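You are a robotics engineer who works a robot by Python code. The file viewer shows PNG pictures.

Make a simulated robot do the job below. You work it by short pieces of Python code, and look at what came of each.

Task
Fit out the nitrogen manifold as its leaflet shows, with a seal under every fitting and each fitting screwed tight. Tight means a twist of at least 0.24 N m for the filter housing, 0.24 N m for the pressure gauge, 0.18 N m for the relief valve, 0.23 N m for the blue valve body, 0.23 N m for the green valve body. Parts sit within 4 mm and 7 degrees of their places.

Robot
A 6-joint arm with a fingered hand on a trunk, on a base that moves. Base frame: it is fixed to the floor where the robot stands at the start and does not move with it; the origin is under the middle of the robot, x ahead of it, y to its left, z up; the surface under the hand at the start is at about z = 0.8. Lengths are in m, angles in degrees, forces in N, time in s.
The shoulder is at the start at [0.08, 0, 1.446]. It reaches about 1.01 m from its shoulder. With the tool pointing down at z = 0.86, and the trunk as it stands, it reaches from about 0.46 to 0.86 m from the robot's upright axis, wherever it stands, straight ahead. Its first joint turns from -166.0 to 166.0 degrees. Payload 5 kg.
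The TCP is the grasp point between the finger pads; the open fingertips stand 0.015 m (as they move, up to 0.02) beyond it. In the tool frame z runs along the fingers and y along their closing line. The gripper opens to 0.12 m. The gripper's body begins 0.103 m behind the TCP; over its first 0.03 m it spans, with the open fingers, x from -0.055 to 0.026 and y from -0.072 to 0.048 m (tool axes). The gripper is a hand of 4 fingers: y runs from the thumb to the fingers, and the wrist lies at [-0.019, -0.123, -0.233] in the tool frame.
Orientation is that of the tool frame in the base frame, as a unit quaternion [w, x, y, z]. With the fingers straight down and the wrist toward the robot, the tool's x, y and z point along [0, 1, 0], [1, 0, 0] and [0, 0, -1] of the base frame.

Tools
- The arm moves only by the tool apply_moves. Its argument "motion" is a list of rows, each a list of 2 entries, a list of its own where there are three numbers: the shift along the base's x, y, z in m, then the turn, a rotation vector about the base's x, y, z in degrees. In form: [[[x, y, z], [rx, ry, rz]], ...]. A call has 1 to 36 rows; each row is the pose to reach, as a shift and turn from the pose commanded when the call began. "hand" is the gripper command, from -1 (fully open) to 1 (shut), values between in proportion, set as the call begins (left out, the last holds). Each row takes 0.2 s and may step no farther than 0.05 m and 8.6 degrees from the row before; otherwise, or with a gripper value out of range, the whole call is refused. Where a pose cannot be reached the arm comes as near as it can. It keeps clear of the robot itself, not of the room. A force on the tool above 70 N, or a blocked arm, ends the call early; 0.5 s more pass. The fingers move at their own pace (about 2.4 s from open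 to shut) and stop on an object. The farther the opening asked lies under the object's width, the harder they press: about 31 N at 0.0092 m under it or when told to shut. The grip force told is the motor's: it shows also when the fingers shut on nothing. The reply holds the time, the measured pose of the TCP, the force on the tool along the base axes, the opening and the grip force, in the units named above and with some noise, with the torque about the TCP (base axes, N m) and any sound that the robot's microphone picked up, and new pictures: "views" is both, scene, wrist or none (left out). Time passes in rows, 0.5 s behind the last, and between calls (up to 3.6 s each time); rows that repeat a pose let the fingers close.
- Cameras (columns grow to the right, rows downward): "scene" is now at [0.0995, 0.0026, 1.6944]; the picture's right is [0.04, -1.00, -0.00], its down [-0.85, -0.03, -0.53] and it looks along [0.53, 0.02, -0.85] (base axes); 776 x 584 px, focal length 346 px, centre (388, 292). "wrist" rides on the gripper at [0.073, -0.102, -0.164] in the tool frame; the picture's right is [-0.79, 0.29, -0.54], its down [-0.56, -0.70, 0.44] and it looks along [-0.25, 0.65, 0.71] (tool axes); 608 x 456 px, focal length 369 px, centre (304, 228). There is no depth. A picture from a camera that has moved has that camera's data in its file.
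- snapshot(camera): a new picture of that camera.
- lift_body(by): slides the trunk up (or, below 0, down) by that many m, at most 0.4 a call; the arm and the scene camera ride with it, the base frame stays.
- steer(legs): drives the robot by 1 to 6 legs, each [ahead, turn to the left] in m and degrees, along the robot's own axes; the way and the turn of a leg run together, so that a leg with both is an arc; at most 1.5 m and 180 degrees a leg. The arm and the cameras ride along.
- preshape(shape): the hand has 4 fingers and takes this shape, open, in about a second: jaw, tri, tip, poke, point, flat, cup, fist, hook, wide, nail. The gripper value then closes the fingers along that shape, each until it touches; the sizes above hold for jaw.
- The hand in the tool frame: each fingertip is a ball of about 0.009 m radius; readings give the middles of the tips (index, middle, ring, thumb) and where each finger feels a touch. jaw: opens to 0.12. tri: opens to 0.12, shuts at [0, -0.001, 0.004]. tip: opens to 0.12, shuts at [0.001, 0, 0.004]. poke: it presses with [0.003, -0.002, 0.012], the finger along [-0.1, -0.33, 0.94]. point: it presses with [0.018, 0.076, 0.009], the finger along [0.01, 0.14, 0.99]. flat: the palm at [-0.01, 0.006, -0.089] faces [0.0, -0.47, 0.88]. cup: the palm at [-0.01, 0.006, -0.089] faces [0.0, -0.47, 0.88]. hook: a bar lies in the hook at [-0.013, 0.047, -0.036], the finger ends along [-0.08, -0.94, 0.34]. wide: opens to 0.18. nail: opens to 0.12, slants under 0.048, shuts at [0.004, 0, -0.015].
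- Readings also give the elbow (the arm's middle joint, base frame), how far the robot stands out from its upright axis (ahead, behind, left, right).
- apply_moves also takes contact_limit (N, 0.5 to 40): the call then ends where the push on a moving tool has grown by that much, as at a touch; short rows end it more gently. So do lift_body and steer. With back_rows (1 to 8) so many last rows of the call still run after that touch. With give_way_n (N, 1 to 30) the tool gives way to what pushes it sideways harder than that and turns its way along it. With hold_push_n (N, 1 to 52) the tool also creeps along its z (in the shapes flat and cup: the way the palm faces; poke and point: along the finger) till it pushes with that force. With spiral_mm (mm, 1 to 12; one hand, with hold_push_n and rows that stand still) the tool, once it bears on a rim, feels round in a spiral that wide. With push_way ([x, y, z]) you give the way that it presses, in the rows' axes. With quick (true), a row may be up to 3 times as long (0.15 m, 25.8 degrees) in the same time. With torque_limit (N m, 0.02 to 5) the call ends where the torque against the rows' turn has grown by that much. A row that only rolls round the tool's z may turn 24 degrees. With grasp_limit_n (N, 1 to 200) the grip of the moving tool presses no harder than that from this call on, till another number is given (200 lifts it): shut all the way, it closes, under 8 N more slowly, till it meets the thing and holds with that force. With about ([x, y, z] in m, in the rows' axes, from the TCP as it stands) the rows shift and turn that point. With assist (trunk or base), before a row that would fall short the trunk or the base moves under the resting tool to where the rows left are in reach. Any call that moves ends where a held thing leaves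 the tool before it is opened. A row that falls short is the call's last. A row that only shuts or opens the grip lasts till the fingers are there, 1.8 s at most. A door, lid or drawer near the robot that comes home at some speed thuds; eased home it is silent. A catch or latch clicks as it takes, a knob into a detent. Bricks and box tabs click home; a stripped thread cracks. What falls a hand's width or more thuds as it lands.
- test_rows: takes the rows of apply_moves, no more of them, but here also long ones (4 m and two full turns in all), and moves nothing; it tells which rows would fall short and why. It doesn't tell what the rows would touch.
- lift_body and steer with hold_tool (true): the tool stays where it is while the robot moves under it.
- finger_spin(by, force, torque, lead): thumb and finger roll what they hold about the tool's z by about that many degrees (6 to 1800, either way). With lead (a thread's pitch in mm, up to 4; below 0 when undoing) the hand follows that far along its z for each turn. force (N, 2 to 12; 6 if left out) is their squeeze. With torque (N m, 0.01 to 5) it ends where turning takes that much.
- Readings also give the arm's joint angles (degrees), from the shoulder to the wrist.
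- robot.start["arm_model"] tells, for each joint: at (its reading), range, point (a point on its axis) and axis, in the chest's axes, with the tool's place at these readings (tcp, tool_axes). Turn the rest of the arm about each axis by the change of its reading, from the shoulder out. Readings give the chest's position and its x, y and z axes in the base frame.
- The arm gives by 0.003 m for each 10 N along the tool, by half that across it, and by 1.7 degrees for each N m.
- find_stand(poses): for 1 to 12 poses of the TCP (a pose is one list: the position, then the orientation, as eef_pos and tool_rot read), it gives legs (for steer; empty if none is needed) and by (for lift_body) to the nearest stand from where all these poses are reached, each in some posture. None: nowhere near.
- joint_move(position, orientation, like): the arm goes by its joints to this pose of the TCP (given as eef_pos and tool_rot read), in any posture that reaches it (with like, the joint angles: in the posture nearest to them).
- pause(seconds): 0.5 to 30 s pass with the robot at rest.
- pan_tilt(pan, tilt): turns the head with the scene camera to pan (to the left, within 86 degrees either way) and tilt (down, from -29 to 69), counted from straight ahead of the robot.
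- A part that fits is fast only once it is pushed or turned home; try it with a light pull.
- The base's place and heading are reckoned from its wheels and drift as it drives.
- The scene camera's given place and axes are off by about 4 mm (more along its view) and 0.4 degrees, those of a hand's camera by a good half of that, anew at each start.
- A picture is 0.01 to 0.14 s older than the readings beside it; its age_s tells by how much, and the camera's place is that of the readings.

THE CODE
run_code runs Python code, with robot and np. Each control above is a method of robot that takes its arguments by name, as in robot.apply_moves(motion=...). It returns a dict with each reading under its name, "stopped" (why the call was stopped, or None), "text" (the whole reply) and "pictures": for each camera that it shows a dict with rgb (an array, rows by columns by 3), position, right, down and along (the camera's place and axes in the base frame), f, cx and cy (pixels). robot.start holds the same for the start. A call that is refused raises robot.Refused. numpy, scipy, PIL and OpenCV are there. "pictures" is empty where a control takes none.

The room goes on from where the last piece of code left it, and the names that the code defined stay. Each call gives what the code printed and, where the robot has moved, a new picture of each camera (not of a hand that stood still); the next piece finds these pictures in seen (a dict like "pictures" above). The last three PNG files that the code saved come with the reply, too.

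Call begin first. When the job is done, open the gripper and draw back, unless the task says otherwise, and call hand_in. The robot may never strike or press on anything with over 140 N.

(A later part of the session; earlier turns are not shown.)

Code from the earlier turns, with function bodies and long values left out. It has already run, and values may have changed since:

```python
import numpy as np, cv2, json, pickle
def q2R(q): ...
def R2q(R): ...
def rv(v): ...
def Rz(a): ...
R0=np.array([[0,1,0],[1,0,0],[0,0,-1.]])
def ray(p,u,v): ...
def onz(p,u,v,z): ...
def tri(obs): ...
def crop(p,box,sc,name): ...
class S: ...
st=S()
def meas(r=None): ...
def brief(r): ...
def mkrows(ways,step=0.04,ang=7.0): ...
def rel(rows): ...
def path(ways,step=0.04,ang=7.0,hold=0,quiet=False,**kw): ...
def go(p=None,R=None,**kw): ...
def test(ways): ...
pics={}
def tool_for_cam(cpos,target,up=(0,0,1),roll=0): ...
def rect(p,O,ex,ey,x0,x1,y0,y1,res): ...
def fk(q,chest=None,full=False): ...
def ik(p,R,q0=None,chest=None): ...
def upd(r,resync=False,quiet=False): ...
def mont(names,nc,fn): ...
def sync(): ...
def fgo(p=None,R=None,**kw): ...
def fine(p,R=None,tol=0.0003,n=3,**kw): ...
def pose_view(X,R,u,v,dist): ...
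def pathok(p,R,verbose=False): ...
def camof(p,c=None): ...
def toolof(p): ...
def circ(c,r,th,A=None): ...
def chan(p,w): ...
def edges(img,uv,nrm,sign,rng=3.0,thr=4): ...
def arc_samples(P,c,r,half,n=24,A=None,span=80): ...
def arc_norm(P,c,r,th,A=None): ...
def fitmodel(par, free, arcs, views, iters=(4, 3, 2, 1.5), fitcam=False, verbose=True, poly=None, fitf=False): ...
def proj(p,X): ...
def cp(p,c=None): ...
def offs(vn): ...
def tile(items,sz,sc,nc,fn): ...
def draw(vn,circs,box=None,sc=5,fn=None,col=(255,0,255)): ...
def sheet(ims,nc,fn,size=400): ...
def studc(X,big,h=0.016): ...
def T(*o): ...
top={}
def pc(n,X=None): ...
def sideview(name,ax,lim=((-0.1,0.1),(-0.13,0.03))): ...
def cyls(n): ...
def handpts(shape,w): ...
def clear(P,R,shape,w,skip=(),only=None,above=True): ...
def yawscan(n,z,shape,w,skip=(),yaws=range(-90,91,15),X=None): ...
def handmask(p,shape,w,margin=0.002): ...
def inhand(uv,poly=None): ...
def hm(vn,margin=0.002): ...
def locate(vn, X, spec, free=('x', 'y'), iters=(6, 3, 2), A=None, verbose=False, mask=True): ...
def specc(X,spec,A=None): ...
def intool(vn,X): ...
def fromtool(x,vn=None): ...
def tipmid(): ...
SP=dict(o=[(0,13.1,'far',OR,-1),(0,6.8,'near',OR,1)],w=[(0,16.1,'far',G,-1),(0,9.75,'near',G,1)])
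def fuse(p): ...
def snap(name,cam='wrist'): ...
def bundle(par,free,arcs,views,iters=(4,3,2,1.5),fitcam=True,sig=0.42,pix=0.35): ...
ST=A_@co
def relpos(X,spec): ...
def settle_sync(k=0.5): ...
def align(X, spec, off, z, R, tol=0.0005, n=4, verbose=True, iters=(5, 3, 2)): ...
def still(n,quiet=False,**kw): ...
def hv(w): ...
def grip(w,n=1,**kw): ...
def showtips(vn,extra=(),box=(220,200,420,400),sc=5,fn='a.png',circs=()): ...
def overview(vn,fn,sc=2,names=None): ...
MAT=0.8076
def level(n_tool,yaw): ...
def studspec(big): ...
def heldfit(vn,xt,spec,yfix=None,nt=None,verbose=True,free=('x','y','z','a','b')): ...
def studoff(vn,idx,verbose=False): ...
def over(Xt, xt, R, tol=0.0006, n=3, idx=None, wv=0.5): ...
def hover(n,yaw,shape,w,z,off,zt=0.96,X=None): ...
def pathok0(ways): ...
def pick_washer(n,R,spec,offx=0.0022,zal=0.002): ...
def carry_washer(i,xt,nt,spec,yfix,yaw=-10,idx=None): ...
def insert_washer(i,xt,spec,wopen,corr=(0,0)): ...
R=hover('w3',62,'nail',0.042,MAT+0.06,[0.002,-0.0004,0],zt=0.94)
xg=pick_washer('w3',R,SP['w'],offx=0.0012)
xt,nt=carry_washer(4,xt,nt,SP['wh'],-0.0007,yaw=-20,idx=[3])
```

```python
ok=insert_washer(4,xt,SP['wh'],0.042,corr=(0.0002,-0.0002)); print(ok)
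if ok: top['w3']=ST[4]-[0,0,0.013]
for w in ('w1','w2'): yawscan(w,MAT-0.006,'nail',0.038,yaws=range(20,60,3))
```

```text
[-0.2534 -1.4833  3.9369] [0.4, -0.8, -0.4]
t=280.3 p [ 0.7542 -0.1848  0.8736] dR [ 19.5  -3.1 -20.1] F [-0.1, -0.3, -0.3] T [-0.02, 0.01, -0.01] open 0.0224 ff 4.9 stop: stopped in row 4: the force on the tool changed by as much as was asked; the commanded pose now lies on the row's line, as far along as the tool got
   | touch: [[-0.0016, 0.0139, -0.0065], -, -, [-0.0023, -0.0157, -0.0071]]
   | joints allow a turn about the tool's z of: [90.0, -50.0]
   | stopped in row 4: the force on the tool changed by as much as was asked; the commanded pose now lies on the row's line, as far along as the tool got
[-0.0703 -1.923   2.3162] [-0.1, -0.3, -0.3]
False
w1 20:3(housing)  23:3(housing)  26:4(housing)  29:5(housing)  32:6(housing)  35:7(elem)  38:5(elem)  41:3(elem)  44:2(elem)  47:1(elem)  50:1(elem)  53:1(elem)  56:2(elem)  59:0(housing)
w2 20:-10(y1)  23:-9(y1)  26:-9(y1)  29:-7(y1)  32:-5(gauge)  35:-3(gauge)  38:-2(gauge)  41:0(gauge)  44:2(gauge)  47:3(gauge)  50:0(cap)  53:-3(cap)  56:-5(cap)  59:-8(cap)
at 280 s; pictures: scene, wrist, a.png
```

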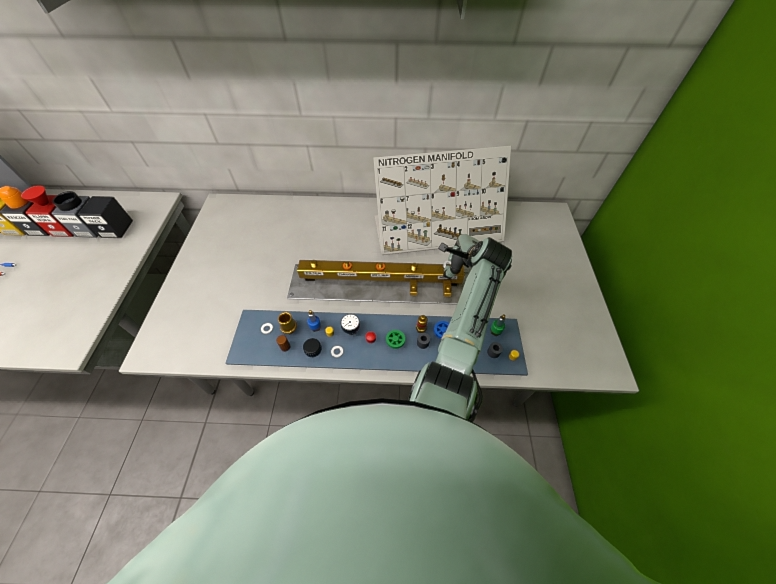

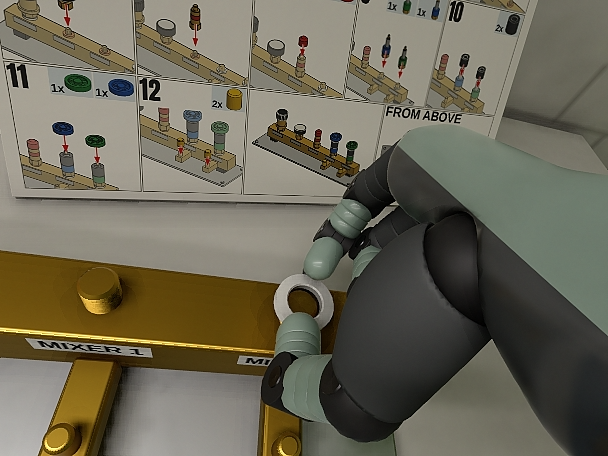

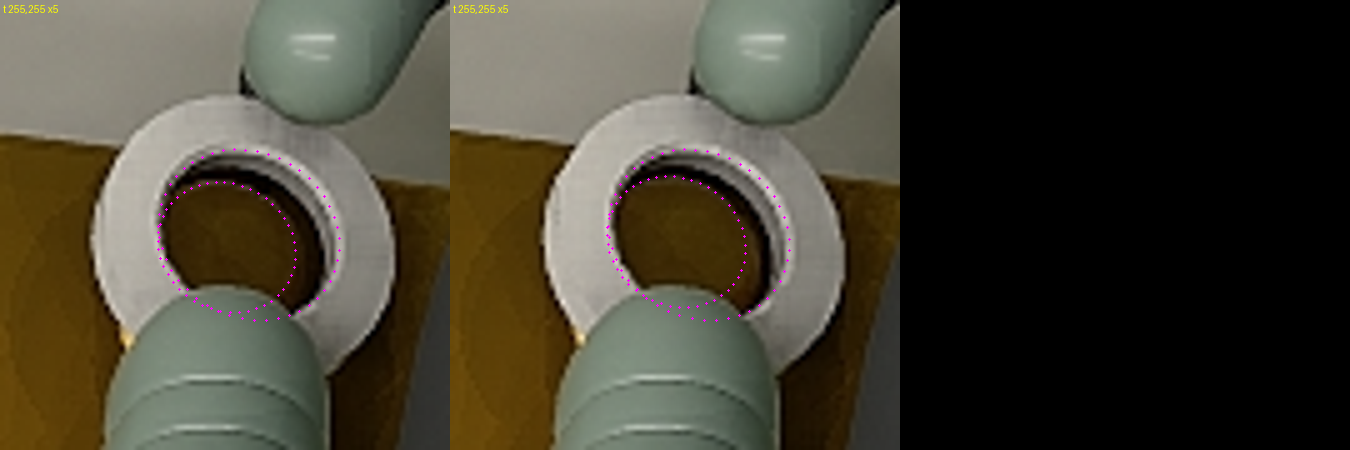

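```python
def insert_washer(i,xt,spec,wopen,corr=(0,0),levels=(0.003,-0.001,-0.005,-0.0145),lim=2.5):
    tgt=ST[i]; ims=[]; snap('t'); Pt,Rt=toolof(pics['t']); z=(Pt+Rt@xt-tgt)[2]; c=np.array([corr[0],corr[1],0.])
    if np.abs(c).max()>0: go(st.p+c,hold=1,quiet=True)
    for L in levels:
        if L>z-0.001: continue
        r=go(st.p+[0,0,L-z],step=0.001,hold=1,contact_limit=lim,quiet=True); z=L
        snap('t'); Pt,Rt=toolof(pics['t']); e=Pt+Rt@xt-tgt; print(e*1000,r['contact_force'])
        ims.append(draw('t',specc(Pt+Rt@xt,spec,None)[1:2]+specc(tgt,studspec(i in(0,3,4)))[:1],box=(255,255,345,345),sc=5))
        if r['stopped']: break
    if e[2]<-0.0105:
        r=grip(wopen,3)
        go(st.p+[0,0,0.03],step=0.008,quiet=True); go(st.p+[0,-0.03,0.04],hold=2,quiet=True); snap('t')
        ims.append(draw('t',specc(tgt-[0,0,0.013],spec[:2]),sc=6)); ok=True
    else: ok=False
    sheet(ims,3,'a.png',450); return ok
ok=insert_washer(4,xt,SP['wh'],0.042,corr=(0.0,0.0012)); print(ok)
if ok: top['w3']=ST[4]-[0,0,0.013]
```

```text
[ 0.0637 -0.2976 -1.5613] [-0.2, 0.7, -0.2]
t=283.9 p [ 0.7544 -0.1842  0.8657] dR [ 19.5  -3.1 -20.1] F [-0.2, 0.7, 0.3] T [-0.02, 0.01, 0.02] open 0.0222 ff 5.3 stop: stopped in row 5: the force on the tool changed by as much as was asked; the commanded pose now lies on the row's line, as far along as the tool got
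   | touch: [[-0.0013, 0.0125, -0.0071], -, -, [-0.0005, -0.0165, -0.0062]]
   | joints allow a turn about the tool's z of: [90.0, -50.0]
   | stopped in row 5: the force on the tool changed by as much as was asked; the commanded pose now lies on the row's line, as far along as the tool got
[ 0.179  -1.5642 -5.6221] [-0.2, 0.7, 0.3]
False
at 284 s; pictures: scene, wrist, a.png
```

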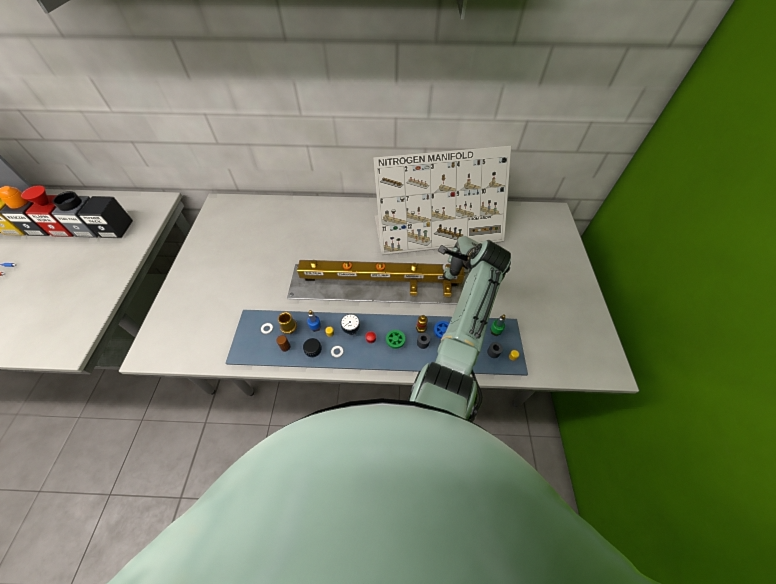

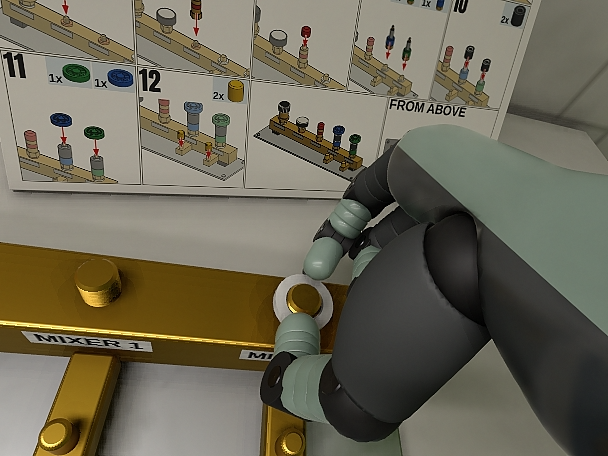

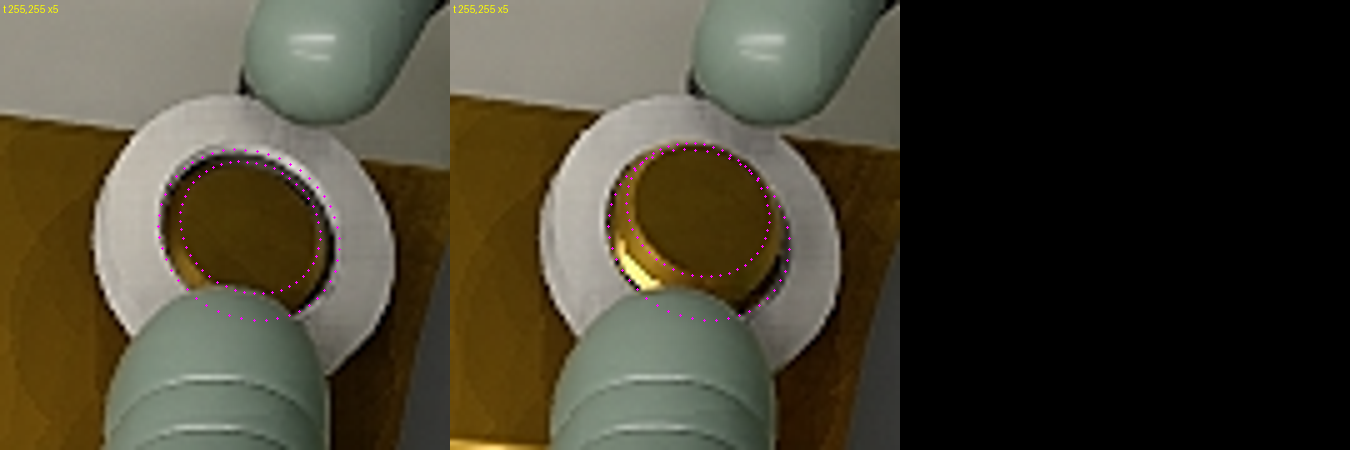

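```python
ok=insert_washer(4,xt,SP['wh'],0.042,corr=(0.0,0.0007),levels=(-0.014,),lim=3); print(ok)
if ok: top['w3']=ST[4]-[0,0,0.013]
```

```text
[ -0.2902  -0.9313 -13.464 ] [0.3, 0.7, 0.3]
True
at 291 s; pictures: scene, wrist, a.png
```

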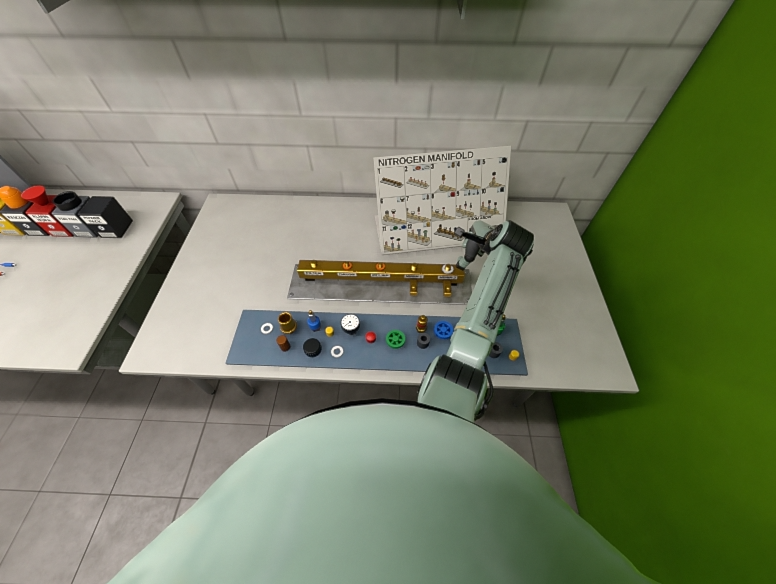

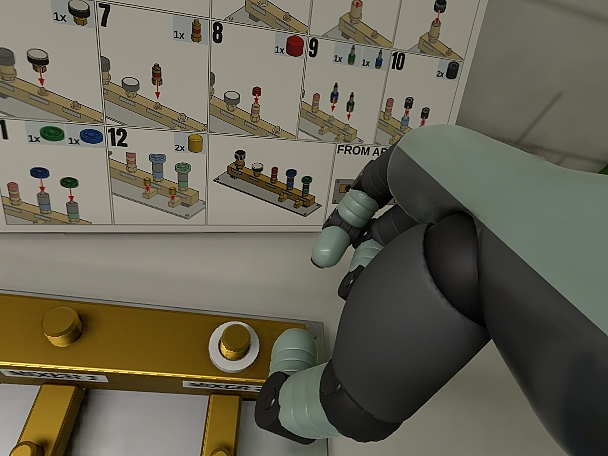

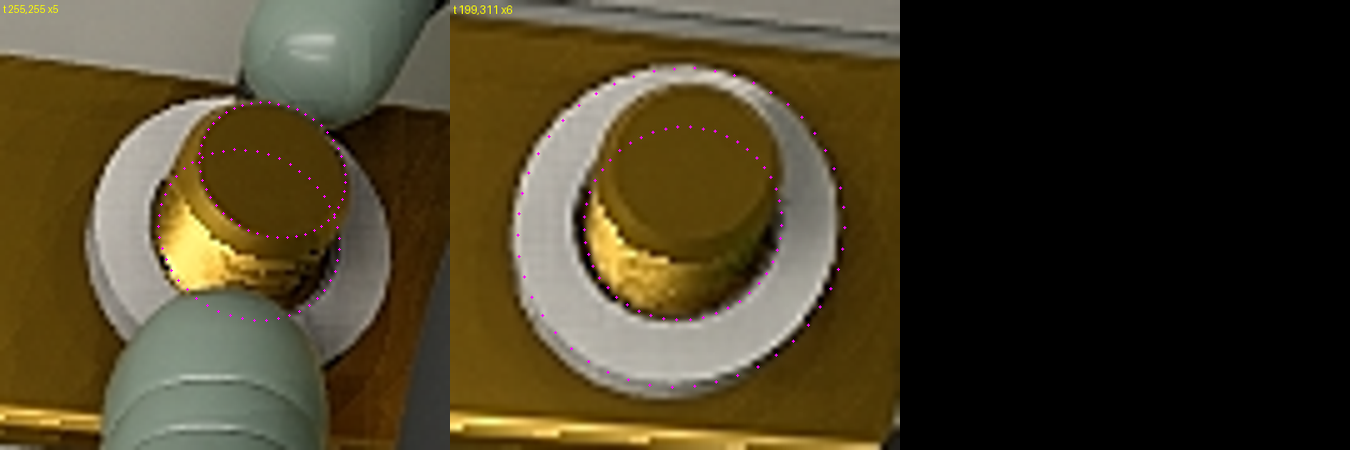

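```python
for dx,dy in ((-0.015,0),(-0.02,-0.01),(-0.025,-0.02),(-0.02,-0.03),(-0.02,-0.05),(-0.01,-0.07)):
    X=top['w2']+[dx,dy,0]; b=[]
    for y in range(-80,81,4):
        R=Rz(y)@R0; c,m=clear([X[0],X[1],MAT-0.006],R,'nail',0.042,skip=('w2',)); b.append((round(c*1000),y,m))
    print(dx,dy,sorted(b)[::-1][:5])
p=cp(pics['c5']); print(onz(p,30,345,MAT),onz(p,200,430,MAT))
go([0.70,-0.05,0.99],R0,quiet=True)
r=upd(robot.preshape(shape='poke')); print(r['fingertips'])
```

```text
-0.015 0 [(12, -60, 'gauge'), (12, -64, 'cap'), (8, -68, 'cap'), (7, 32, 'gauge'), (7, -56, 'gauge')]
-0.02 -0.01 [(19, -60, 'red'), (19, -64, 'red'), (16, -56, 'gauge'), (16, -68, 'cap'), (12, -52, 'gauge')]
-0.025 -0.02 [(21, -72, 'cap'), (20, -68, 'red'), (18, -64, 'red'), (18, -76, 'cap'), (16, -60, 'red')]
-0.02 -0.03 [(19, -76, 'red'), (17, -80, 'cap'), (16, -72, 'red'), (13, -68, 'red'), (11, 80, 'cap')]
-0.02 -0.05 [(25, -80, 'gw'), (21, -76, 'red'), (18, -72, 'red'), (14, -68, 'red'), (12, 80, 'gauge')]
-0.01 -0.07 [(7, 52, 'gauge'), (6, 48, 'gauge'), (6, -60, 'gw'), (6, -80, 'gw'), (5, 56, 'gauge')]
[0.4564 0.1598 0.8076] [0.4556 0.0222 0.8076]
t=293.6 p [ 0.6979 -0.0499  0.9879] dR [ 0.3  0.2 -0.1] F [0.4, -1.4, -0.4] T [-0.02, 0.01, 0.02] open 0.0 ff 0.1 stop: None
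[[0.0038, 0.0043, 0.0052], [-0.0122, -0.004, -0.0489], [-0.0331, -0.0086, -0.0615], [0.0131, 0.0004, -0.0455]]
at 294 s; pictures: scene, wrist
```

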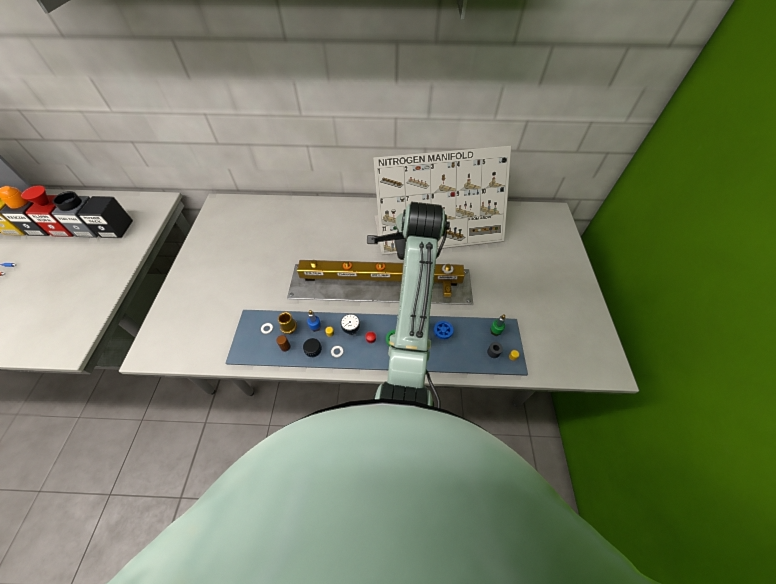

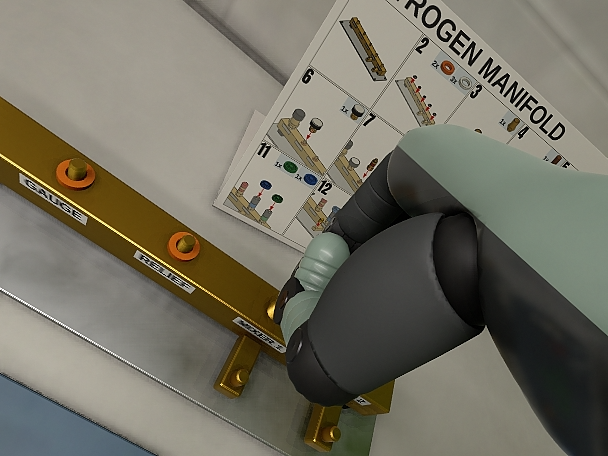

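```python
R=Rz(-62)@R0; tipc=np.array([0.0038,0.0043,0.0052]); X=top['w2']
P=np.array([X[0],X[1],MAT+0.009])-R@tipc
assert pathok0([([P[0],P[1],0.93],R),(P,R)])
go([0.62,0.0,0.95],Rz(-30)@R0,quiet=True); go([P[0],P[1],0.92],R,hold=3,quiet=True)
snap('t'); overview('t','a.png'); print(st.last['fingertips'])
```

```text
IK fail [0.5058 0.1352 0.93  ] [ -34.    9.    0.  110.  -42. -115.   76.]
Traceback (most recent call last):
  File "code56", line 4, in <module>
    assert pathok0([([P[0],P[1],0.93],R),(P,R)])
           ~~~~~~~^^^^^^^^^^^^^^^^^^^^^^^^^^^^^^
AssertionError
at 294 s; pictures: none, as the robot has not moved
```

```python
def trunk(z):
    d=z-st.last['chest position'][2]
    if abs(d)>0.01: upd(robot.lift_body(by=float(d),hold_tool=True),resync=True,quiet=True); still(2,quiet=True); snap('t'); settle_sync(1.0)
trunk(1.485)
assert pathok0([([0.62,0.0,0.95],Rz(-30)@R0),([P[0],P[1],0.92],R),(P,R)])
go([0.62,0.0,0.95],Rz(-30)@R0,quiet=True); go([P[0],P[1],0.92],R,hold=3,quiet=True)
snap('t'); overview('t','a.png'); print(st.last['fingertips'],toolof(pics['t'])[0]-st.p)
```

```text
[[0.0039, -0.0017, 0.0029], [-0.012, -0.0045, -0.0565], [-0.033, -0.0075, -0.0657], [0.0074, -0.0053, -0.0478]] [-0.0008  0.0021  0.0021]
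at 299 s; pictures: scene, wrist, a.png
```

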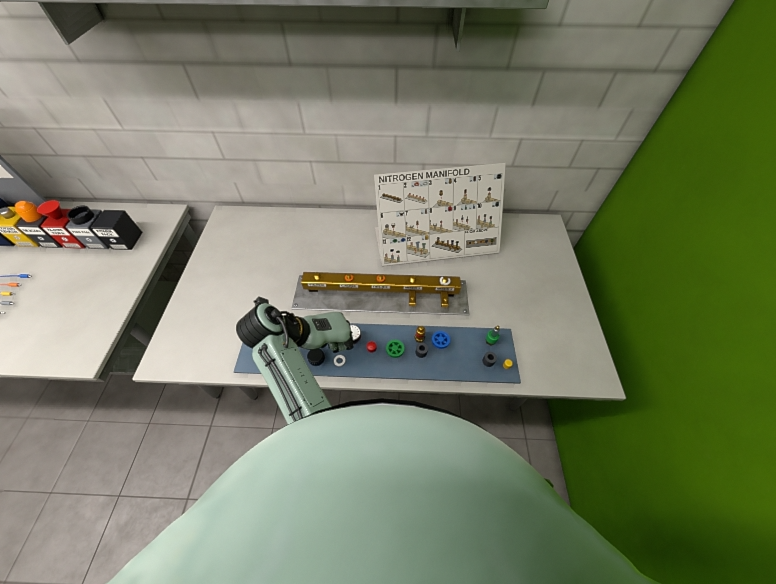

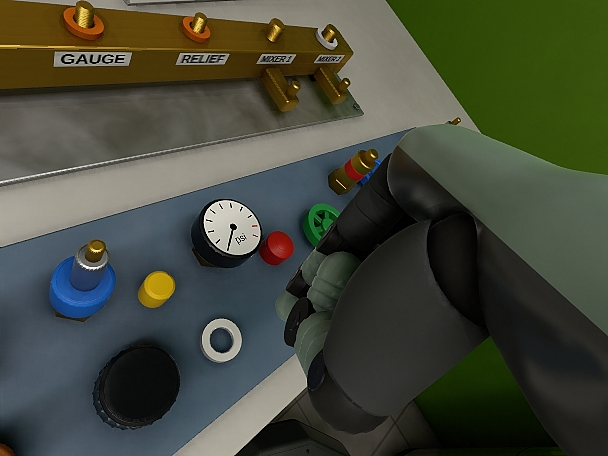

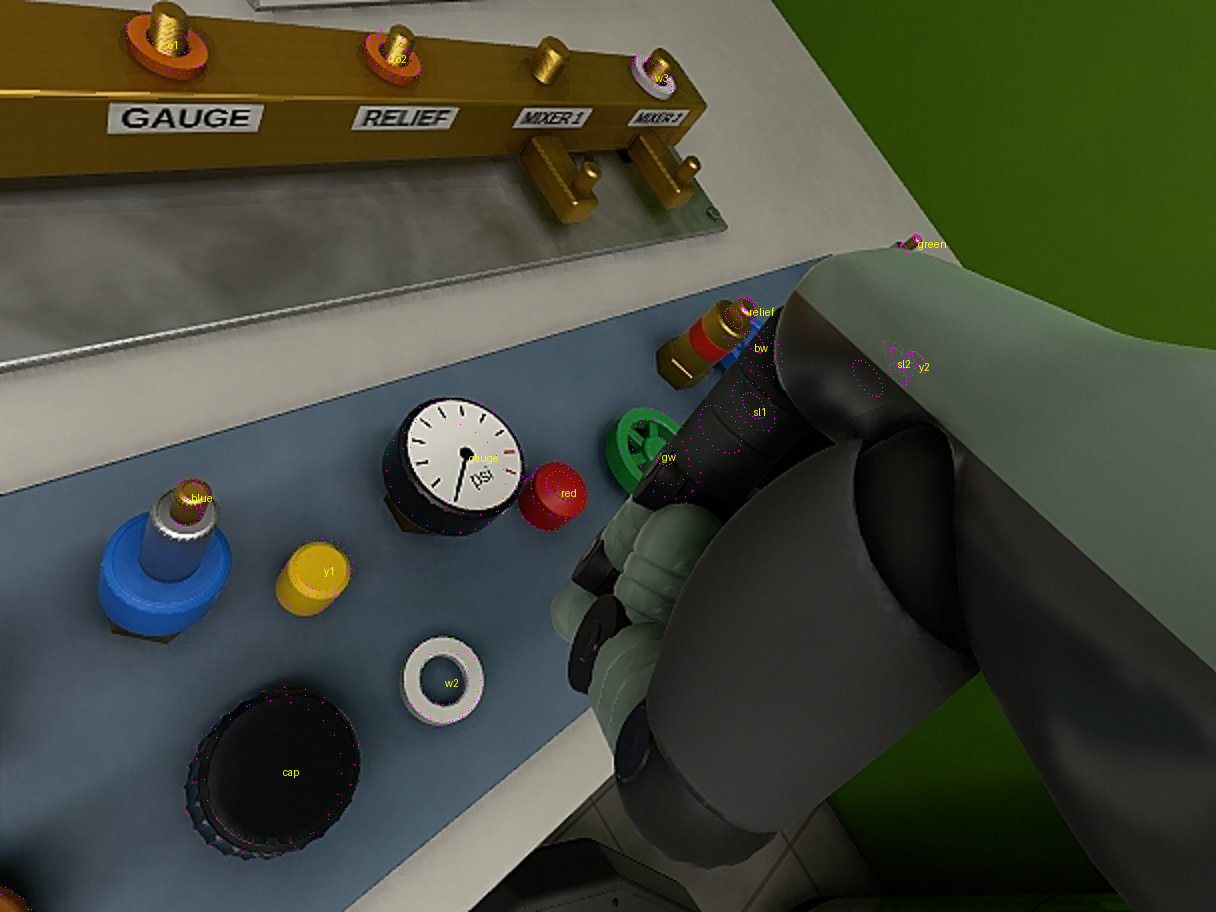

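```python
tipc=np.array(st.last['fingertips'][0]); settle_sync(0.7)
tg=np.array([X[0],X[1],MAT+0.009])
go(tg+[0,0,0.03]-R@tipc,R,step=0.015,hold=2,quiet=True)
over(tg+[0,0,0.012],tipc,R,tol=0.001,n=2)
r=go(st.p+[0,0,-0.014],step=0.002,contact_limit=2.5)
snap('t'); print(fromtool(tipc,'t')-tg); draw('t',pc('w2'),box=(220,220,400,400),sc=4,fn='b.png')
zt=fromtool(tipc,'t')[2]-tg[2]
if zt<0.002:
    go(st.p+[0,0,0.0012-zt],quiet=True)
    r=go(st.p+[-0.024,-0.013,0],step=0.003,contact_limit=5)
    go(st.p+[0.002,0.001,0.0],quiet=True); go(st.p+[0,0,0.03],step=0.008,quiet=True); go(st.p+[0,0,0.07],hold=2,quiet=True)
    snap('t'); top['w2']=locate('t',top['w2']+[-0.022,-0.012,0],SP['w'],iters=(8,4,2),mask=False); print(top['w2']); overview('t','a.png')
```

```text
over 0 vis [0. 0. 0.] err [ -2.7   0.6 -17.8] [ 0.24 -0.18 -0.22]
  over 1 vis [0. 0. 0.] err [-0.1 -1.9  0.4] [ 0.28 -0.21 -0.2 ]
  over 2 vis [0. 0. 0.] err [-0.1 -0.4 -0.5] [ 0.13 -0.1  -0.17]
t=303.8 p [0.5081 0.1293 0.8216] dR [ -0.2   0.  -61.9] F [0.6, 0.6, 1.5] T [0.02, -0.01, 0.0] open 0.0 ff 0.2 stop: stopped in row 7: the force on the tool changed by as much as was asked; the commanded pose now lies on the row's line, as far along as the tool got
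   | touch: [[0.0073, 0.0054, 0.0137], -, -, -]
   | joints allow a turn about the tool's z of: [60.0, -250.0]
   | stopped in row 7: the force on the tool changed by as much as was asked; the commanded pose now lies on the row's line, as far along as the tool got
[-0.0013 -0.0005  0.0023]
at 304 s; pictures: scene, wrist, b.png
```

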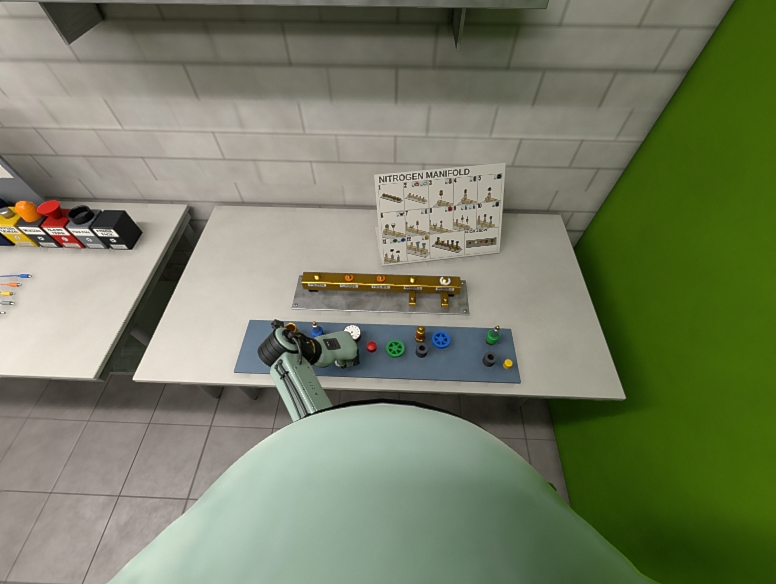

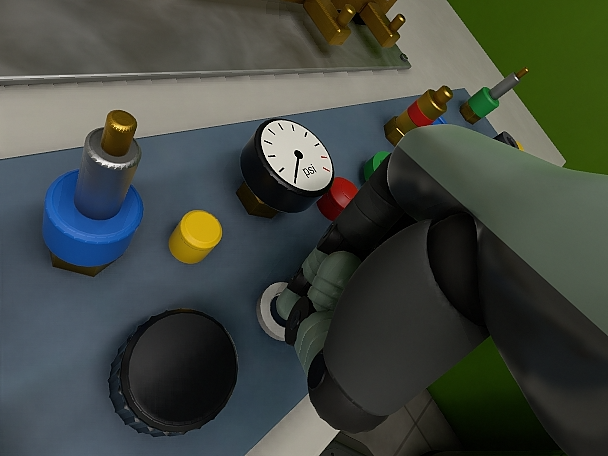

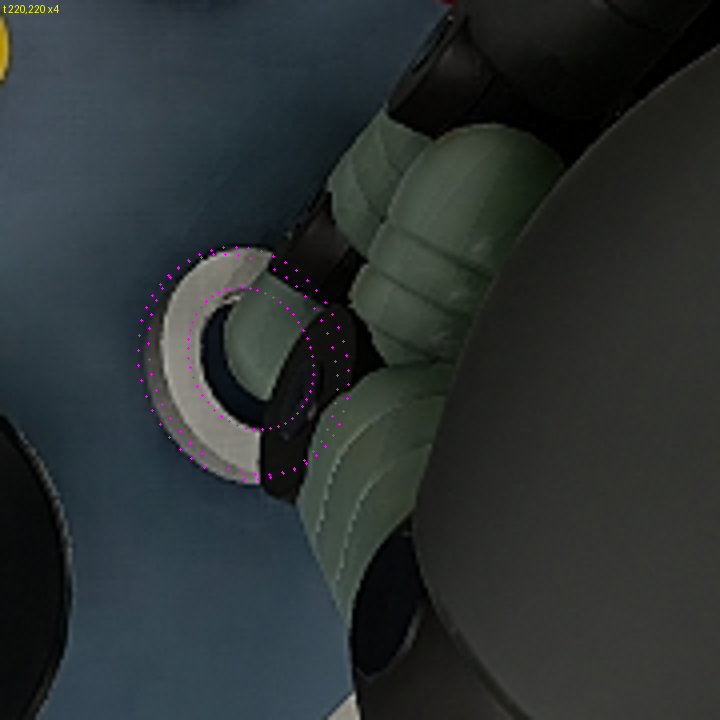

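```python
go(st.p+[0,0,0.001],quiet=True)
r=go(st.p+[-0.024,-0.013,0],step=0.003,contact_limit=5)
go(st.p+[0.0015,0.001,0.0],quiet=True); go(st.p+[0,0,0.03],step=0.006,quiet=True); go(st.p+[0,0,0.07],hold=2,quiet=True)
snap('t'); Xn=locate('t',top['w2']+[-0.022,-0.012,0],SP['w'],iters=(8,4,2),mask=False); print(Xn); top['w2']=Xn; overview('t','a.png')
```

```text
t=306.6 p [0.4828 0.1158 0.8235] dR [ -0.2   0.  -61.9] F [-0.2, -0.8, -0.4] T [0.0, 0.02, 0.01] open 0.0 ff 0.1 stop: None
   | joints allow a turn about the tool's z of: [40.0, -210.0]
[0.4902 0.1148 0.8118]
at 309 s; pictures: scene, wrist, a.png
```

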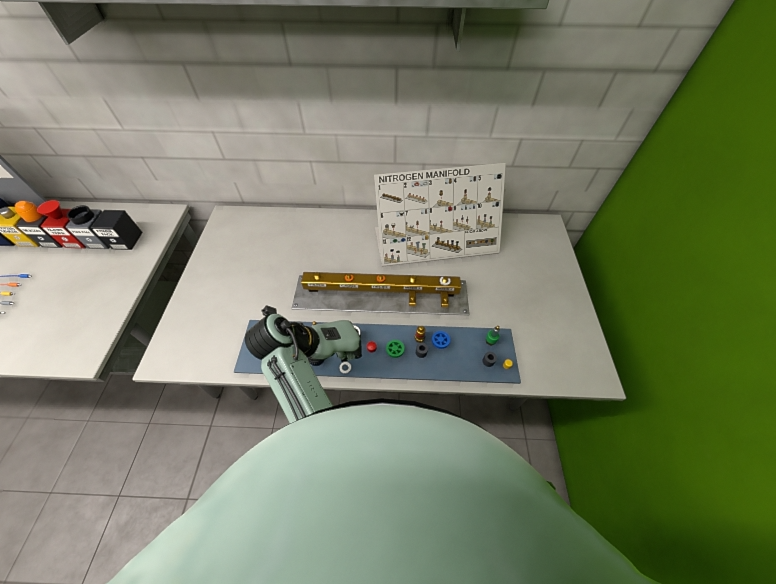

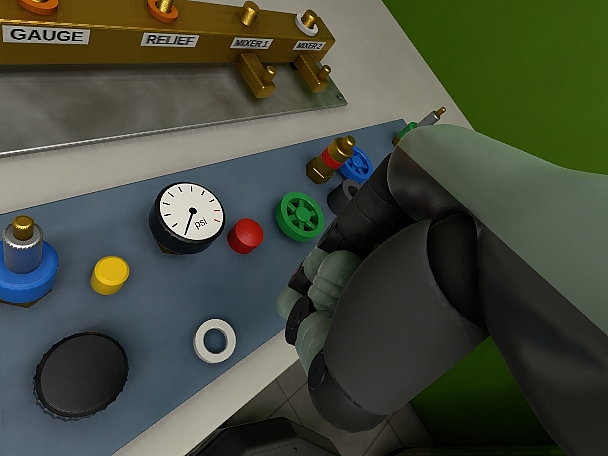

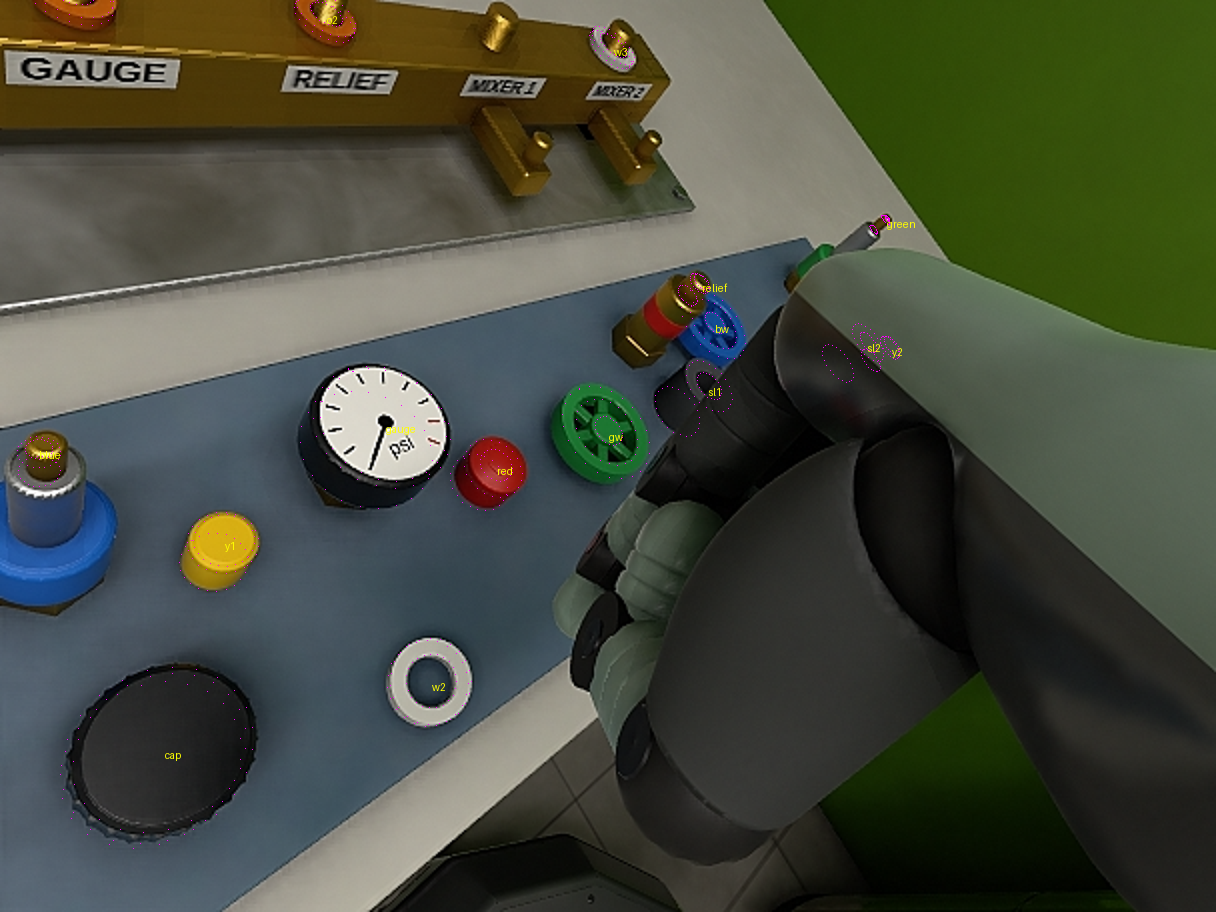

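```python
yawscan('w2',MAT-0.006,'nail',0.042,yaws=range(-80,-50,4))
R=hover('w2',-66,'nail',0.042,MAT+0.05,[-0.0005,-0.0004,0],zt=0.915)
xg=pick_washer('w2',R,SP['w'],offx=-0.0008)
if xg is not None:
    xt,nt,Xh,A=heldfit('t',xg+[0,0,0.001],SP['wh'],yfix=xg[1]); print(xt,nt)
    showtips('t',circs=specc(Xh,SP['w'],A),fn='b.png')
```

```text
w2 -80:10(cap) x  -76:13(cap)  -72:17(cap)  -68:17(red)  -64:15(red)  -60:14(red)  -56:13(red)  -52:13(red)
t=314.7 p [0.4901 0.1113 0.857 ] dR [  0.2   0.  -65.9] F [0.4, -0.9, -0.7] T [0.02, 0.01, 0.03] open 0.0427 ff 0.2 stop: None
   | mean force: [-0.11, 0.25, -0.47]
   | joints allow a turn about the tool's z of: [30.0, -200.0]
  align 0 seen-model [-0.9  0.2  0. ] err [ 1.   0.9 -4. ] [-0.05  0.07 -0.08]
  align 1 seen-model [-0.7 -0.2  0. ] err [-0.6  0.3 -0.7] [-0.22  0.17 -0.01]
t=320.0 p [0.4907 0.1149 0.8017] dR [  0.3  -0.2 -65.9] F [-0.7, -0.8, 3.7] T [-0.06, -0.07, -0.01] open 0.0422 ff 0.0 stop: None
   | mean force: [-0.03, -0.18, 0.7]
   | touch: [[0.0076, 0.0254, -0.0065], -, -, -]
   | joints allow a turn about the tool's z of: [80.0, -250.0]
t=322.8 p [0.4904 0.1151 0.8022] dR [  0.3  -0.1 -65.9] F [0.7, 0.3, 1.6] T [0.02, -0.02, 0.01] open 0.0229 ff 4.6 stop: None
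   | mean force: [-0.57, 0.18, 3.33]
   | touch: [[0.0012, 0.0135, -0.0086], -, -, [0.0013, -0.0166, -0.0081]]
   | joints allow a turn about the tool's z of: [80.0, -250.0]
in hand on mat [-0.0001 -0.001  -0.0096]
t=324.1 p [0.4915 0.1143 0.835 ] dR [  0.3  -0.1 -65.9] F [-0.2, -0.3, 0.0] T [-0.02, 0.01, 0.01] open 0.0226 ff 4.8 stop: None
   | mean force: [0.09, -0.41, -0.08]
   | touch: [[-0.0004, 0.0137, -0.0078], -, -, [-0.0027, -0.0165, -0.0054]]
   | joints allow a turn about the tool's z of: [30.0, -210.0]
[[0.0049, 0.0201, -0.0141], [-0.0102, -0.0031, -0.067], [-0.033, -0.0072, -0.0746], [0.0037, -0.0228, -0.0158]]
n 19 med res 0.085 {'x': '491.2(0.47)', 'y': '119.7(4.49)', 'z': '848.5(5.59)', 'a': '-6.7(3.00)', 'b': '9.0(2.93)'}
{'t': 0.08}
raw [ 0.0021 -0.0048 -0.0133] on y [-0.0007 -0.001  -0.0073]
[-0.0007 -0.001  -0.0073] [ 0.1901 -0.0427 -0.9808]
at 324 s; pictures: scene, wrist, a.png, b.png
```

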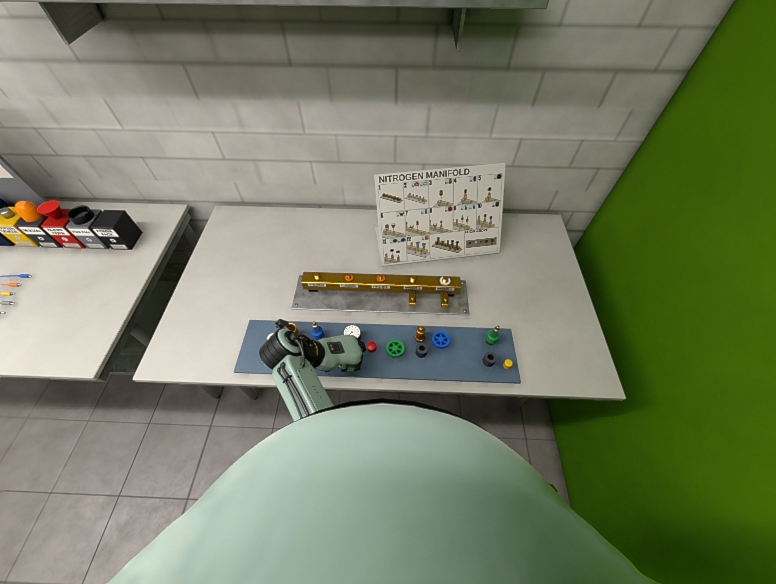

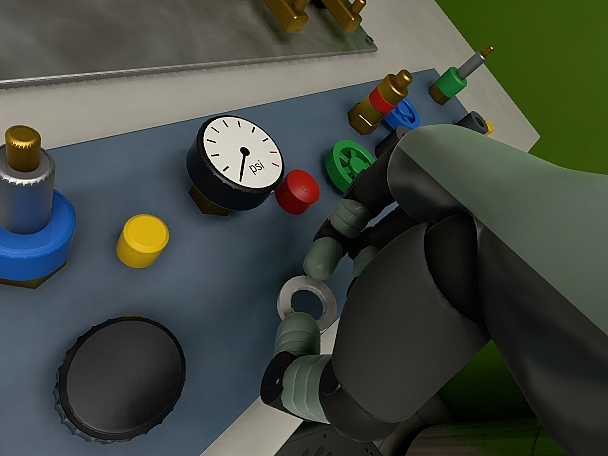

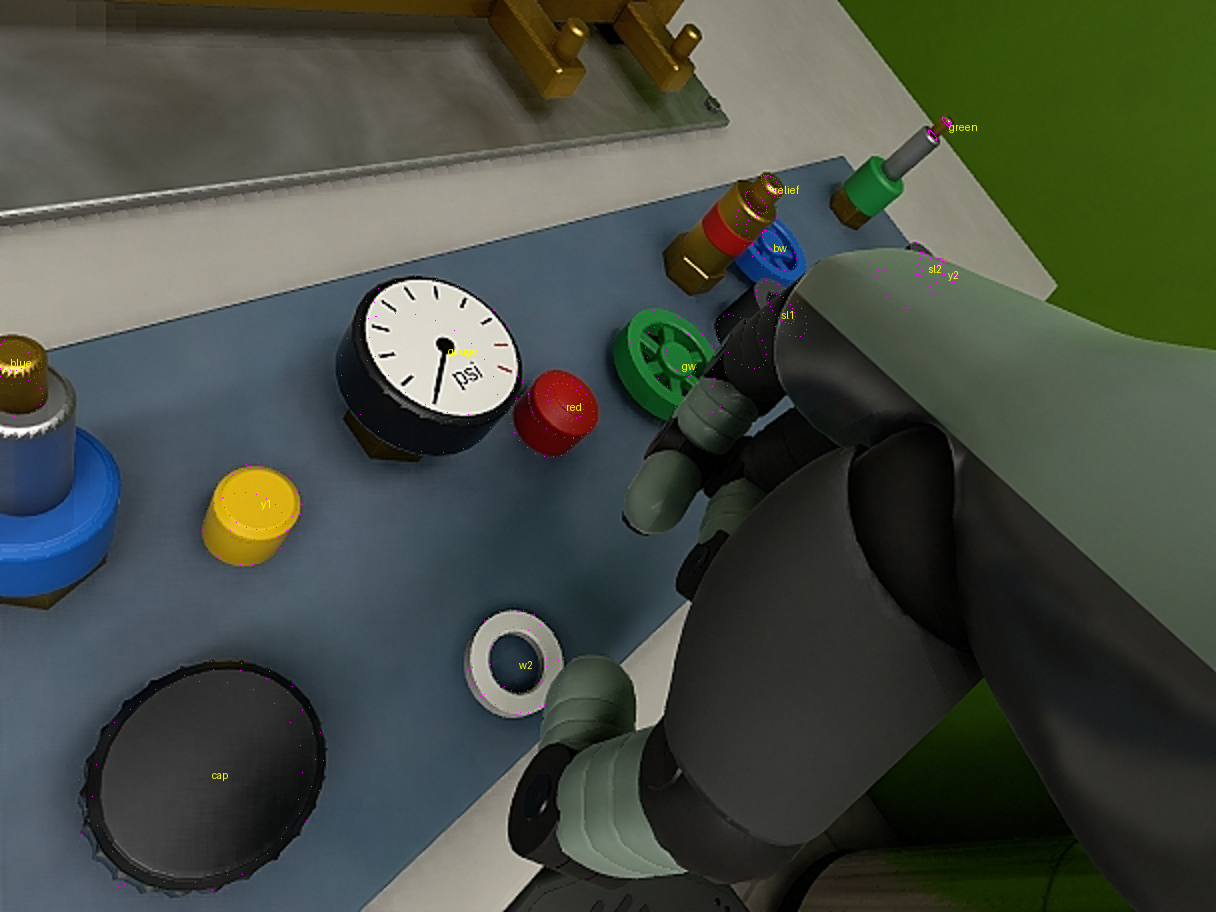

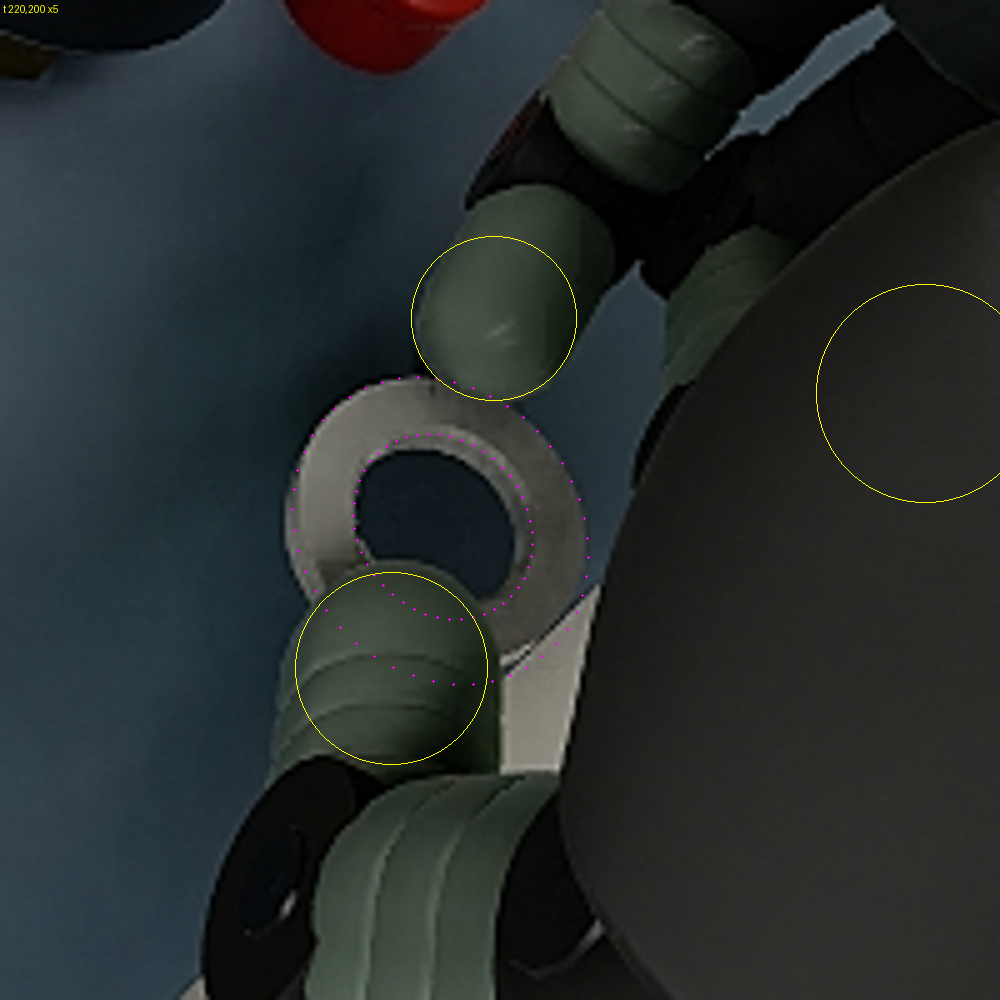

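```python
go([st.p[0],st.p[1],0.915],step=0.02,quiet=True)
go([0.62,0.02,0.945],Rz(-20)@R0,step=0.025,ang=4,quiet=True)
trunk(1.43)
xt=np.array([0.0005,-0.001,-0.008]); nt=np.array([0.18,0,-0.984])
xt,nt=carry_washer(3,xt,nt,SP['wh'],-0.001,yaw=-15,idx=None)
```

```text
[ 0.0004 -0.001  -0.0079] [ 0.3386 -0.0669 -0.9386]
  over 0 vis [0. 0. 0.] err [-0.1  2.5 -3.9] [ 0.09 -0.05 -0.32]
  over 1 vis [0. 0. 0.] err [ 0.5 -0.4  0.4] [ 0.05 -0.1  -0.34]
  over 2 vis [0. 0. 0.] err [ 0.5 -0.4  0.3] [ 0.05 -0.11 -0.34]
  over 3 vis [0. 0. 0.] err [ 0.5 -0.5  0.3] [ 0.05 -0.11 -0.34]
n 22 med res 0.048 {'x': '759.1(1.02)', 'y': '-83.2(0.39)', 'z': '884.7(2.20)', 'a': '1.2(1.21)', 'b': '3.3(2.76)'}
{'t': 0.05}
raw [ 0.      0.0007 -0.006 ] on y [ 0.0013 -0.001  -0.0088]
[ 0.0013 -0.001  -0.0088] [ 0.3338 -0.0063 -0.9426] [ 0.0592 -0.0195  0.9981]
t=337.6 p [ 0.7576 -0.0812  0.8793] dR [ 20.1   1.5 -14.7] F [0.4, -0.1, -0.3] T [-0.01, -0.02, 0.0] open 0.0222 ff 5.0 stop: None
   | mean force: [0.08, -0.35, -0.15]
   | touch: [[-0.0004, 0.0131, -0.0069], -, -, [-0.0014, -0.0152, -0.0074]]
   | joints allow a turn about the tool's z of: [90.0, -50.0]
at 338 s; pictures: scene, wrist, a.png
```

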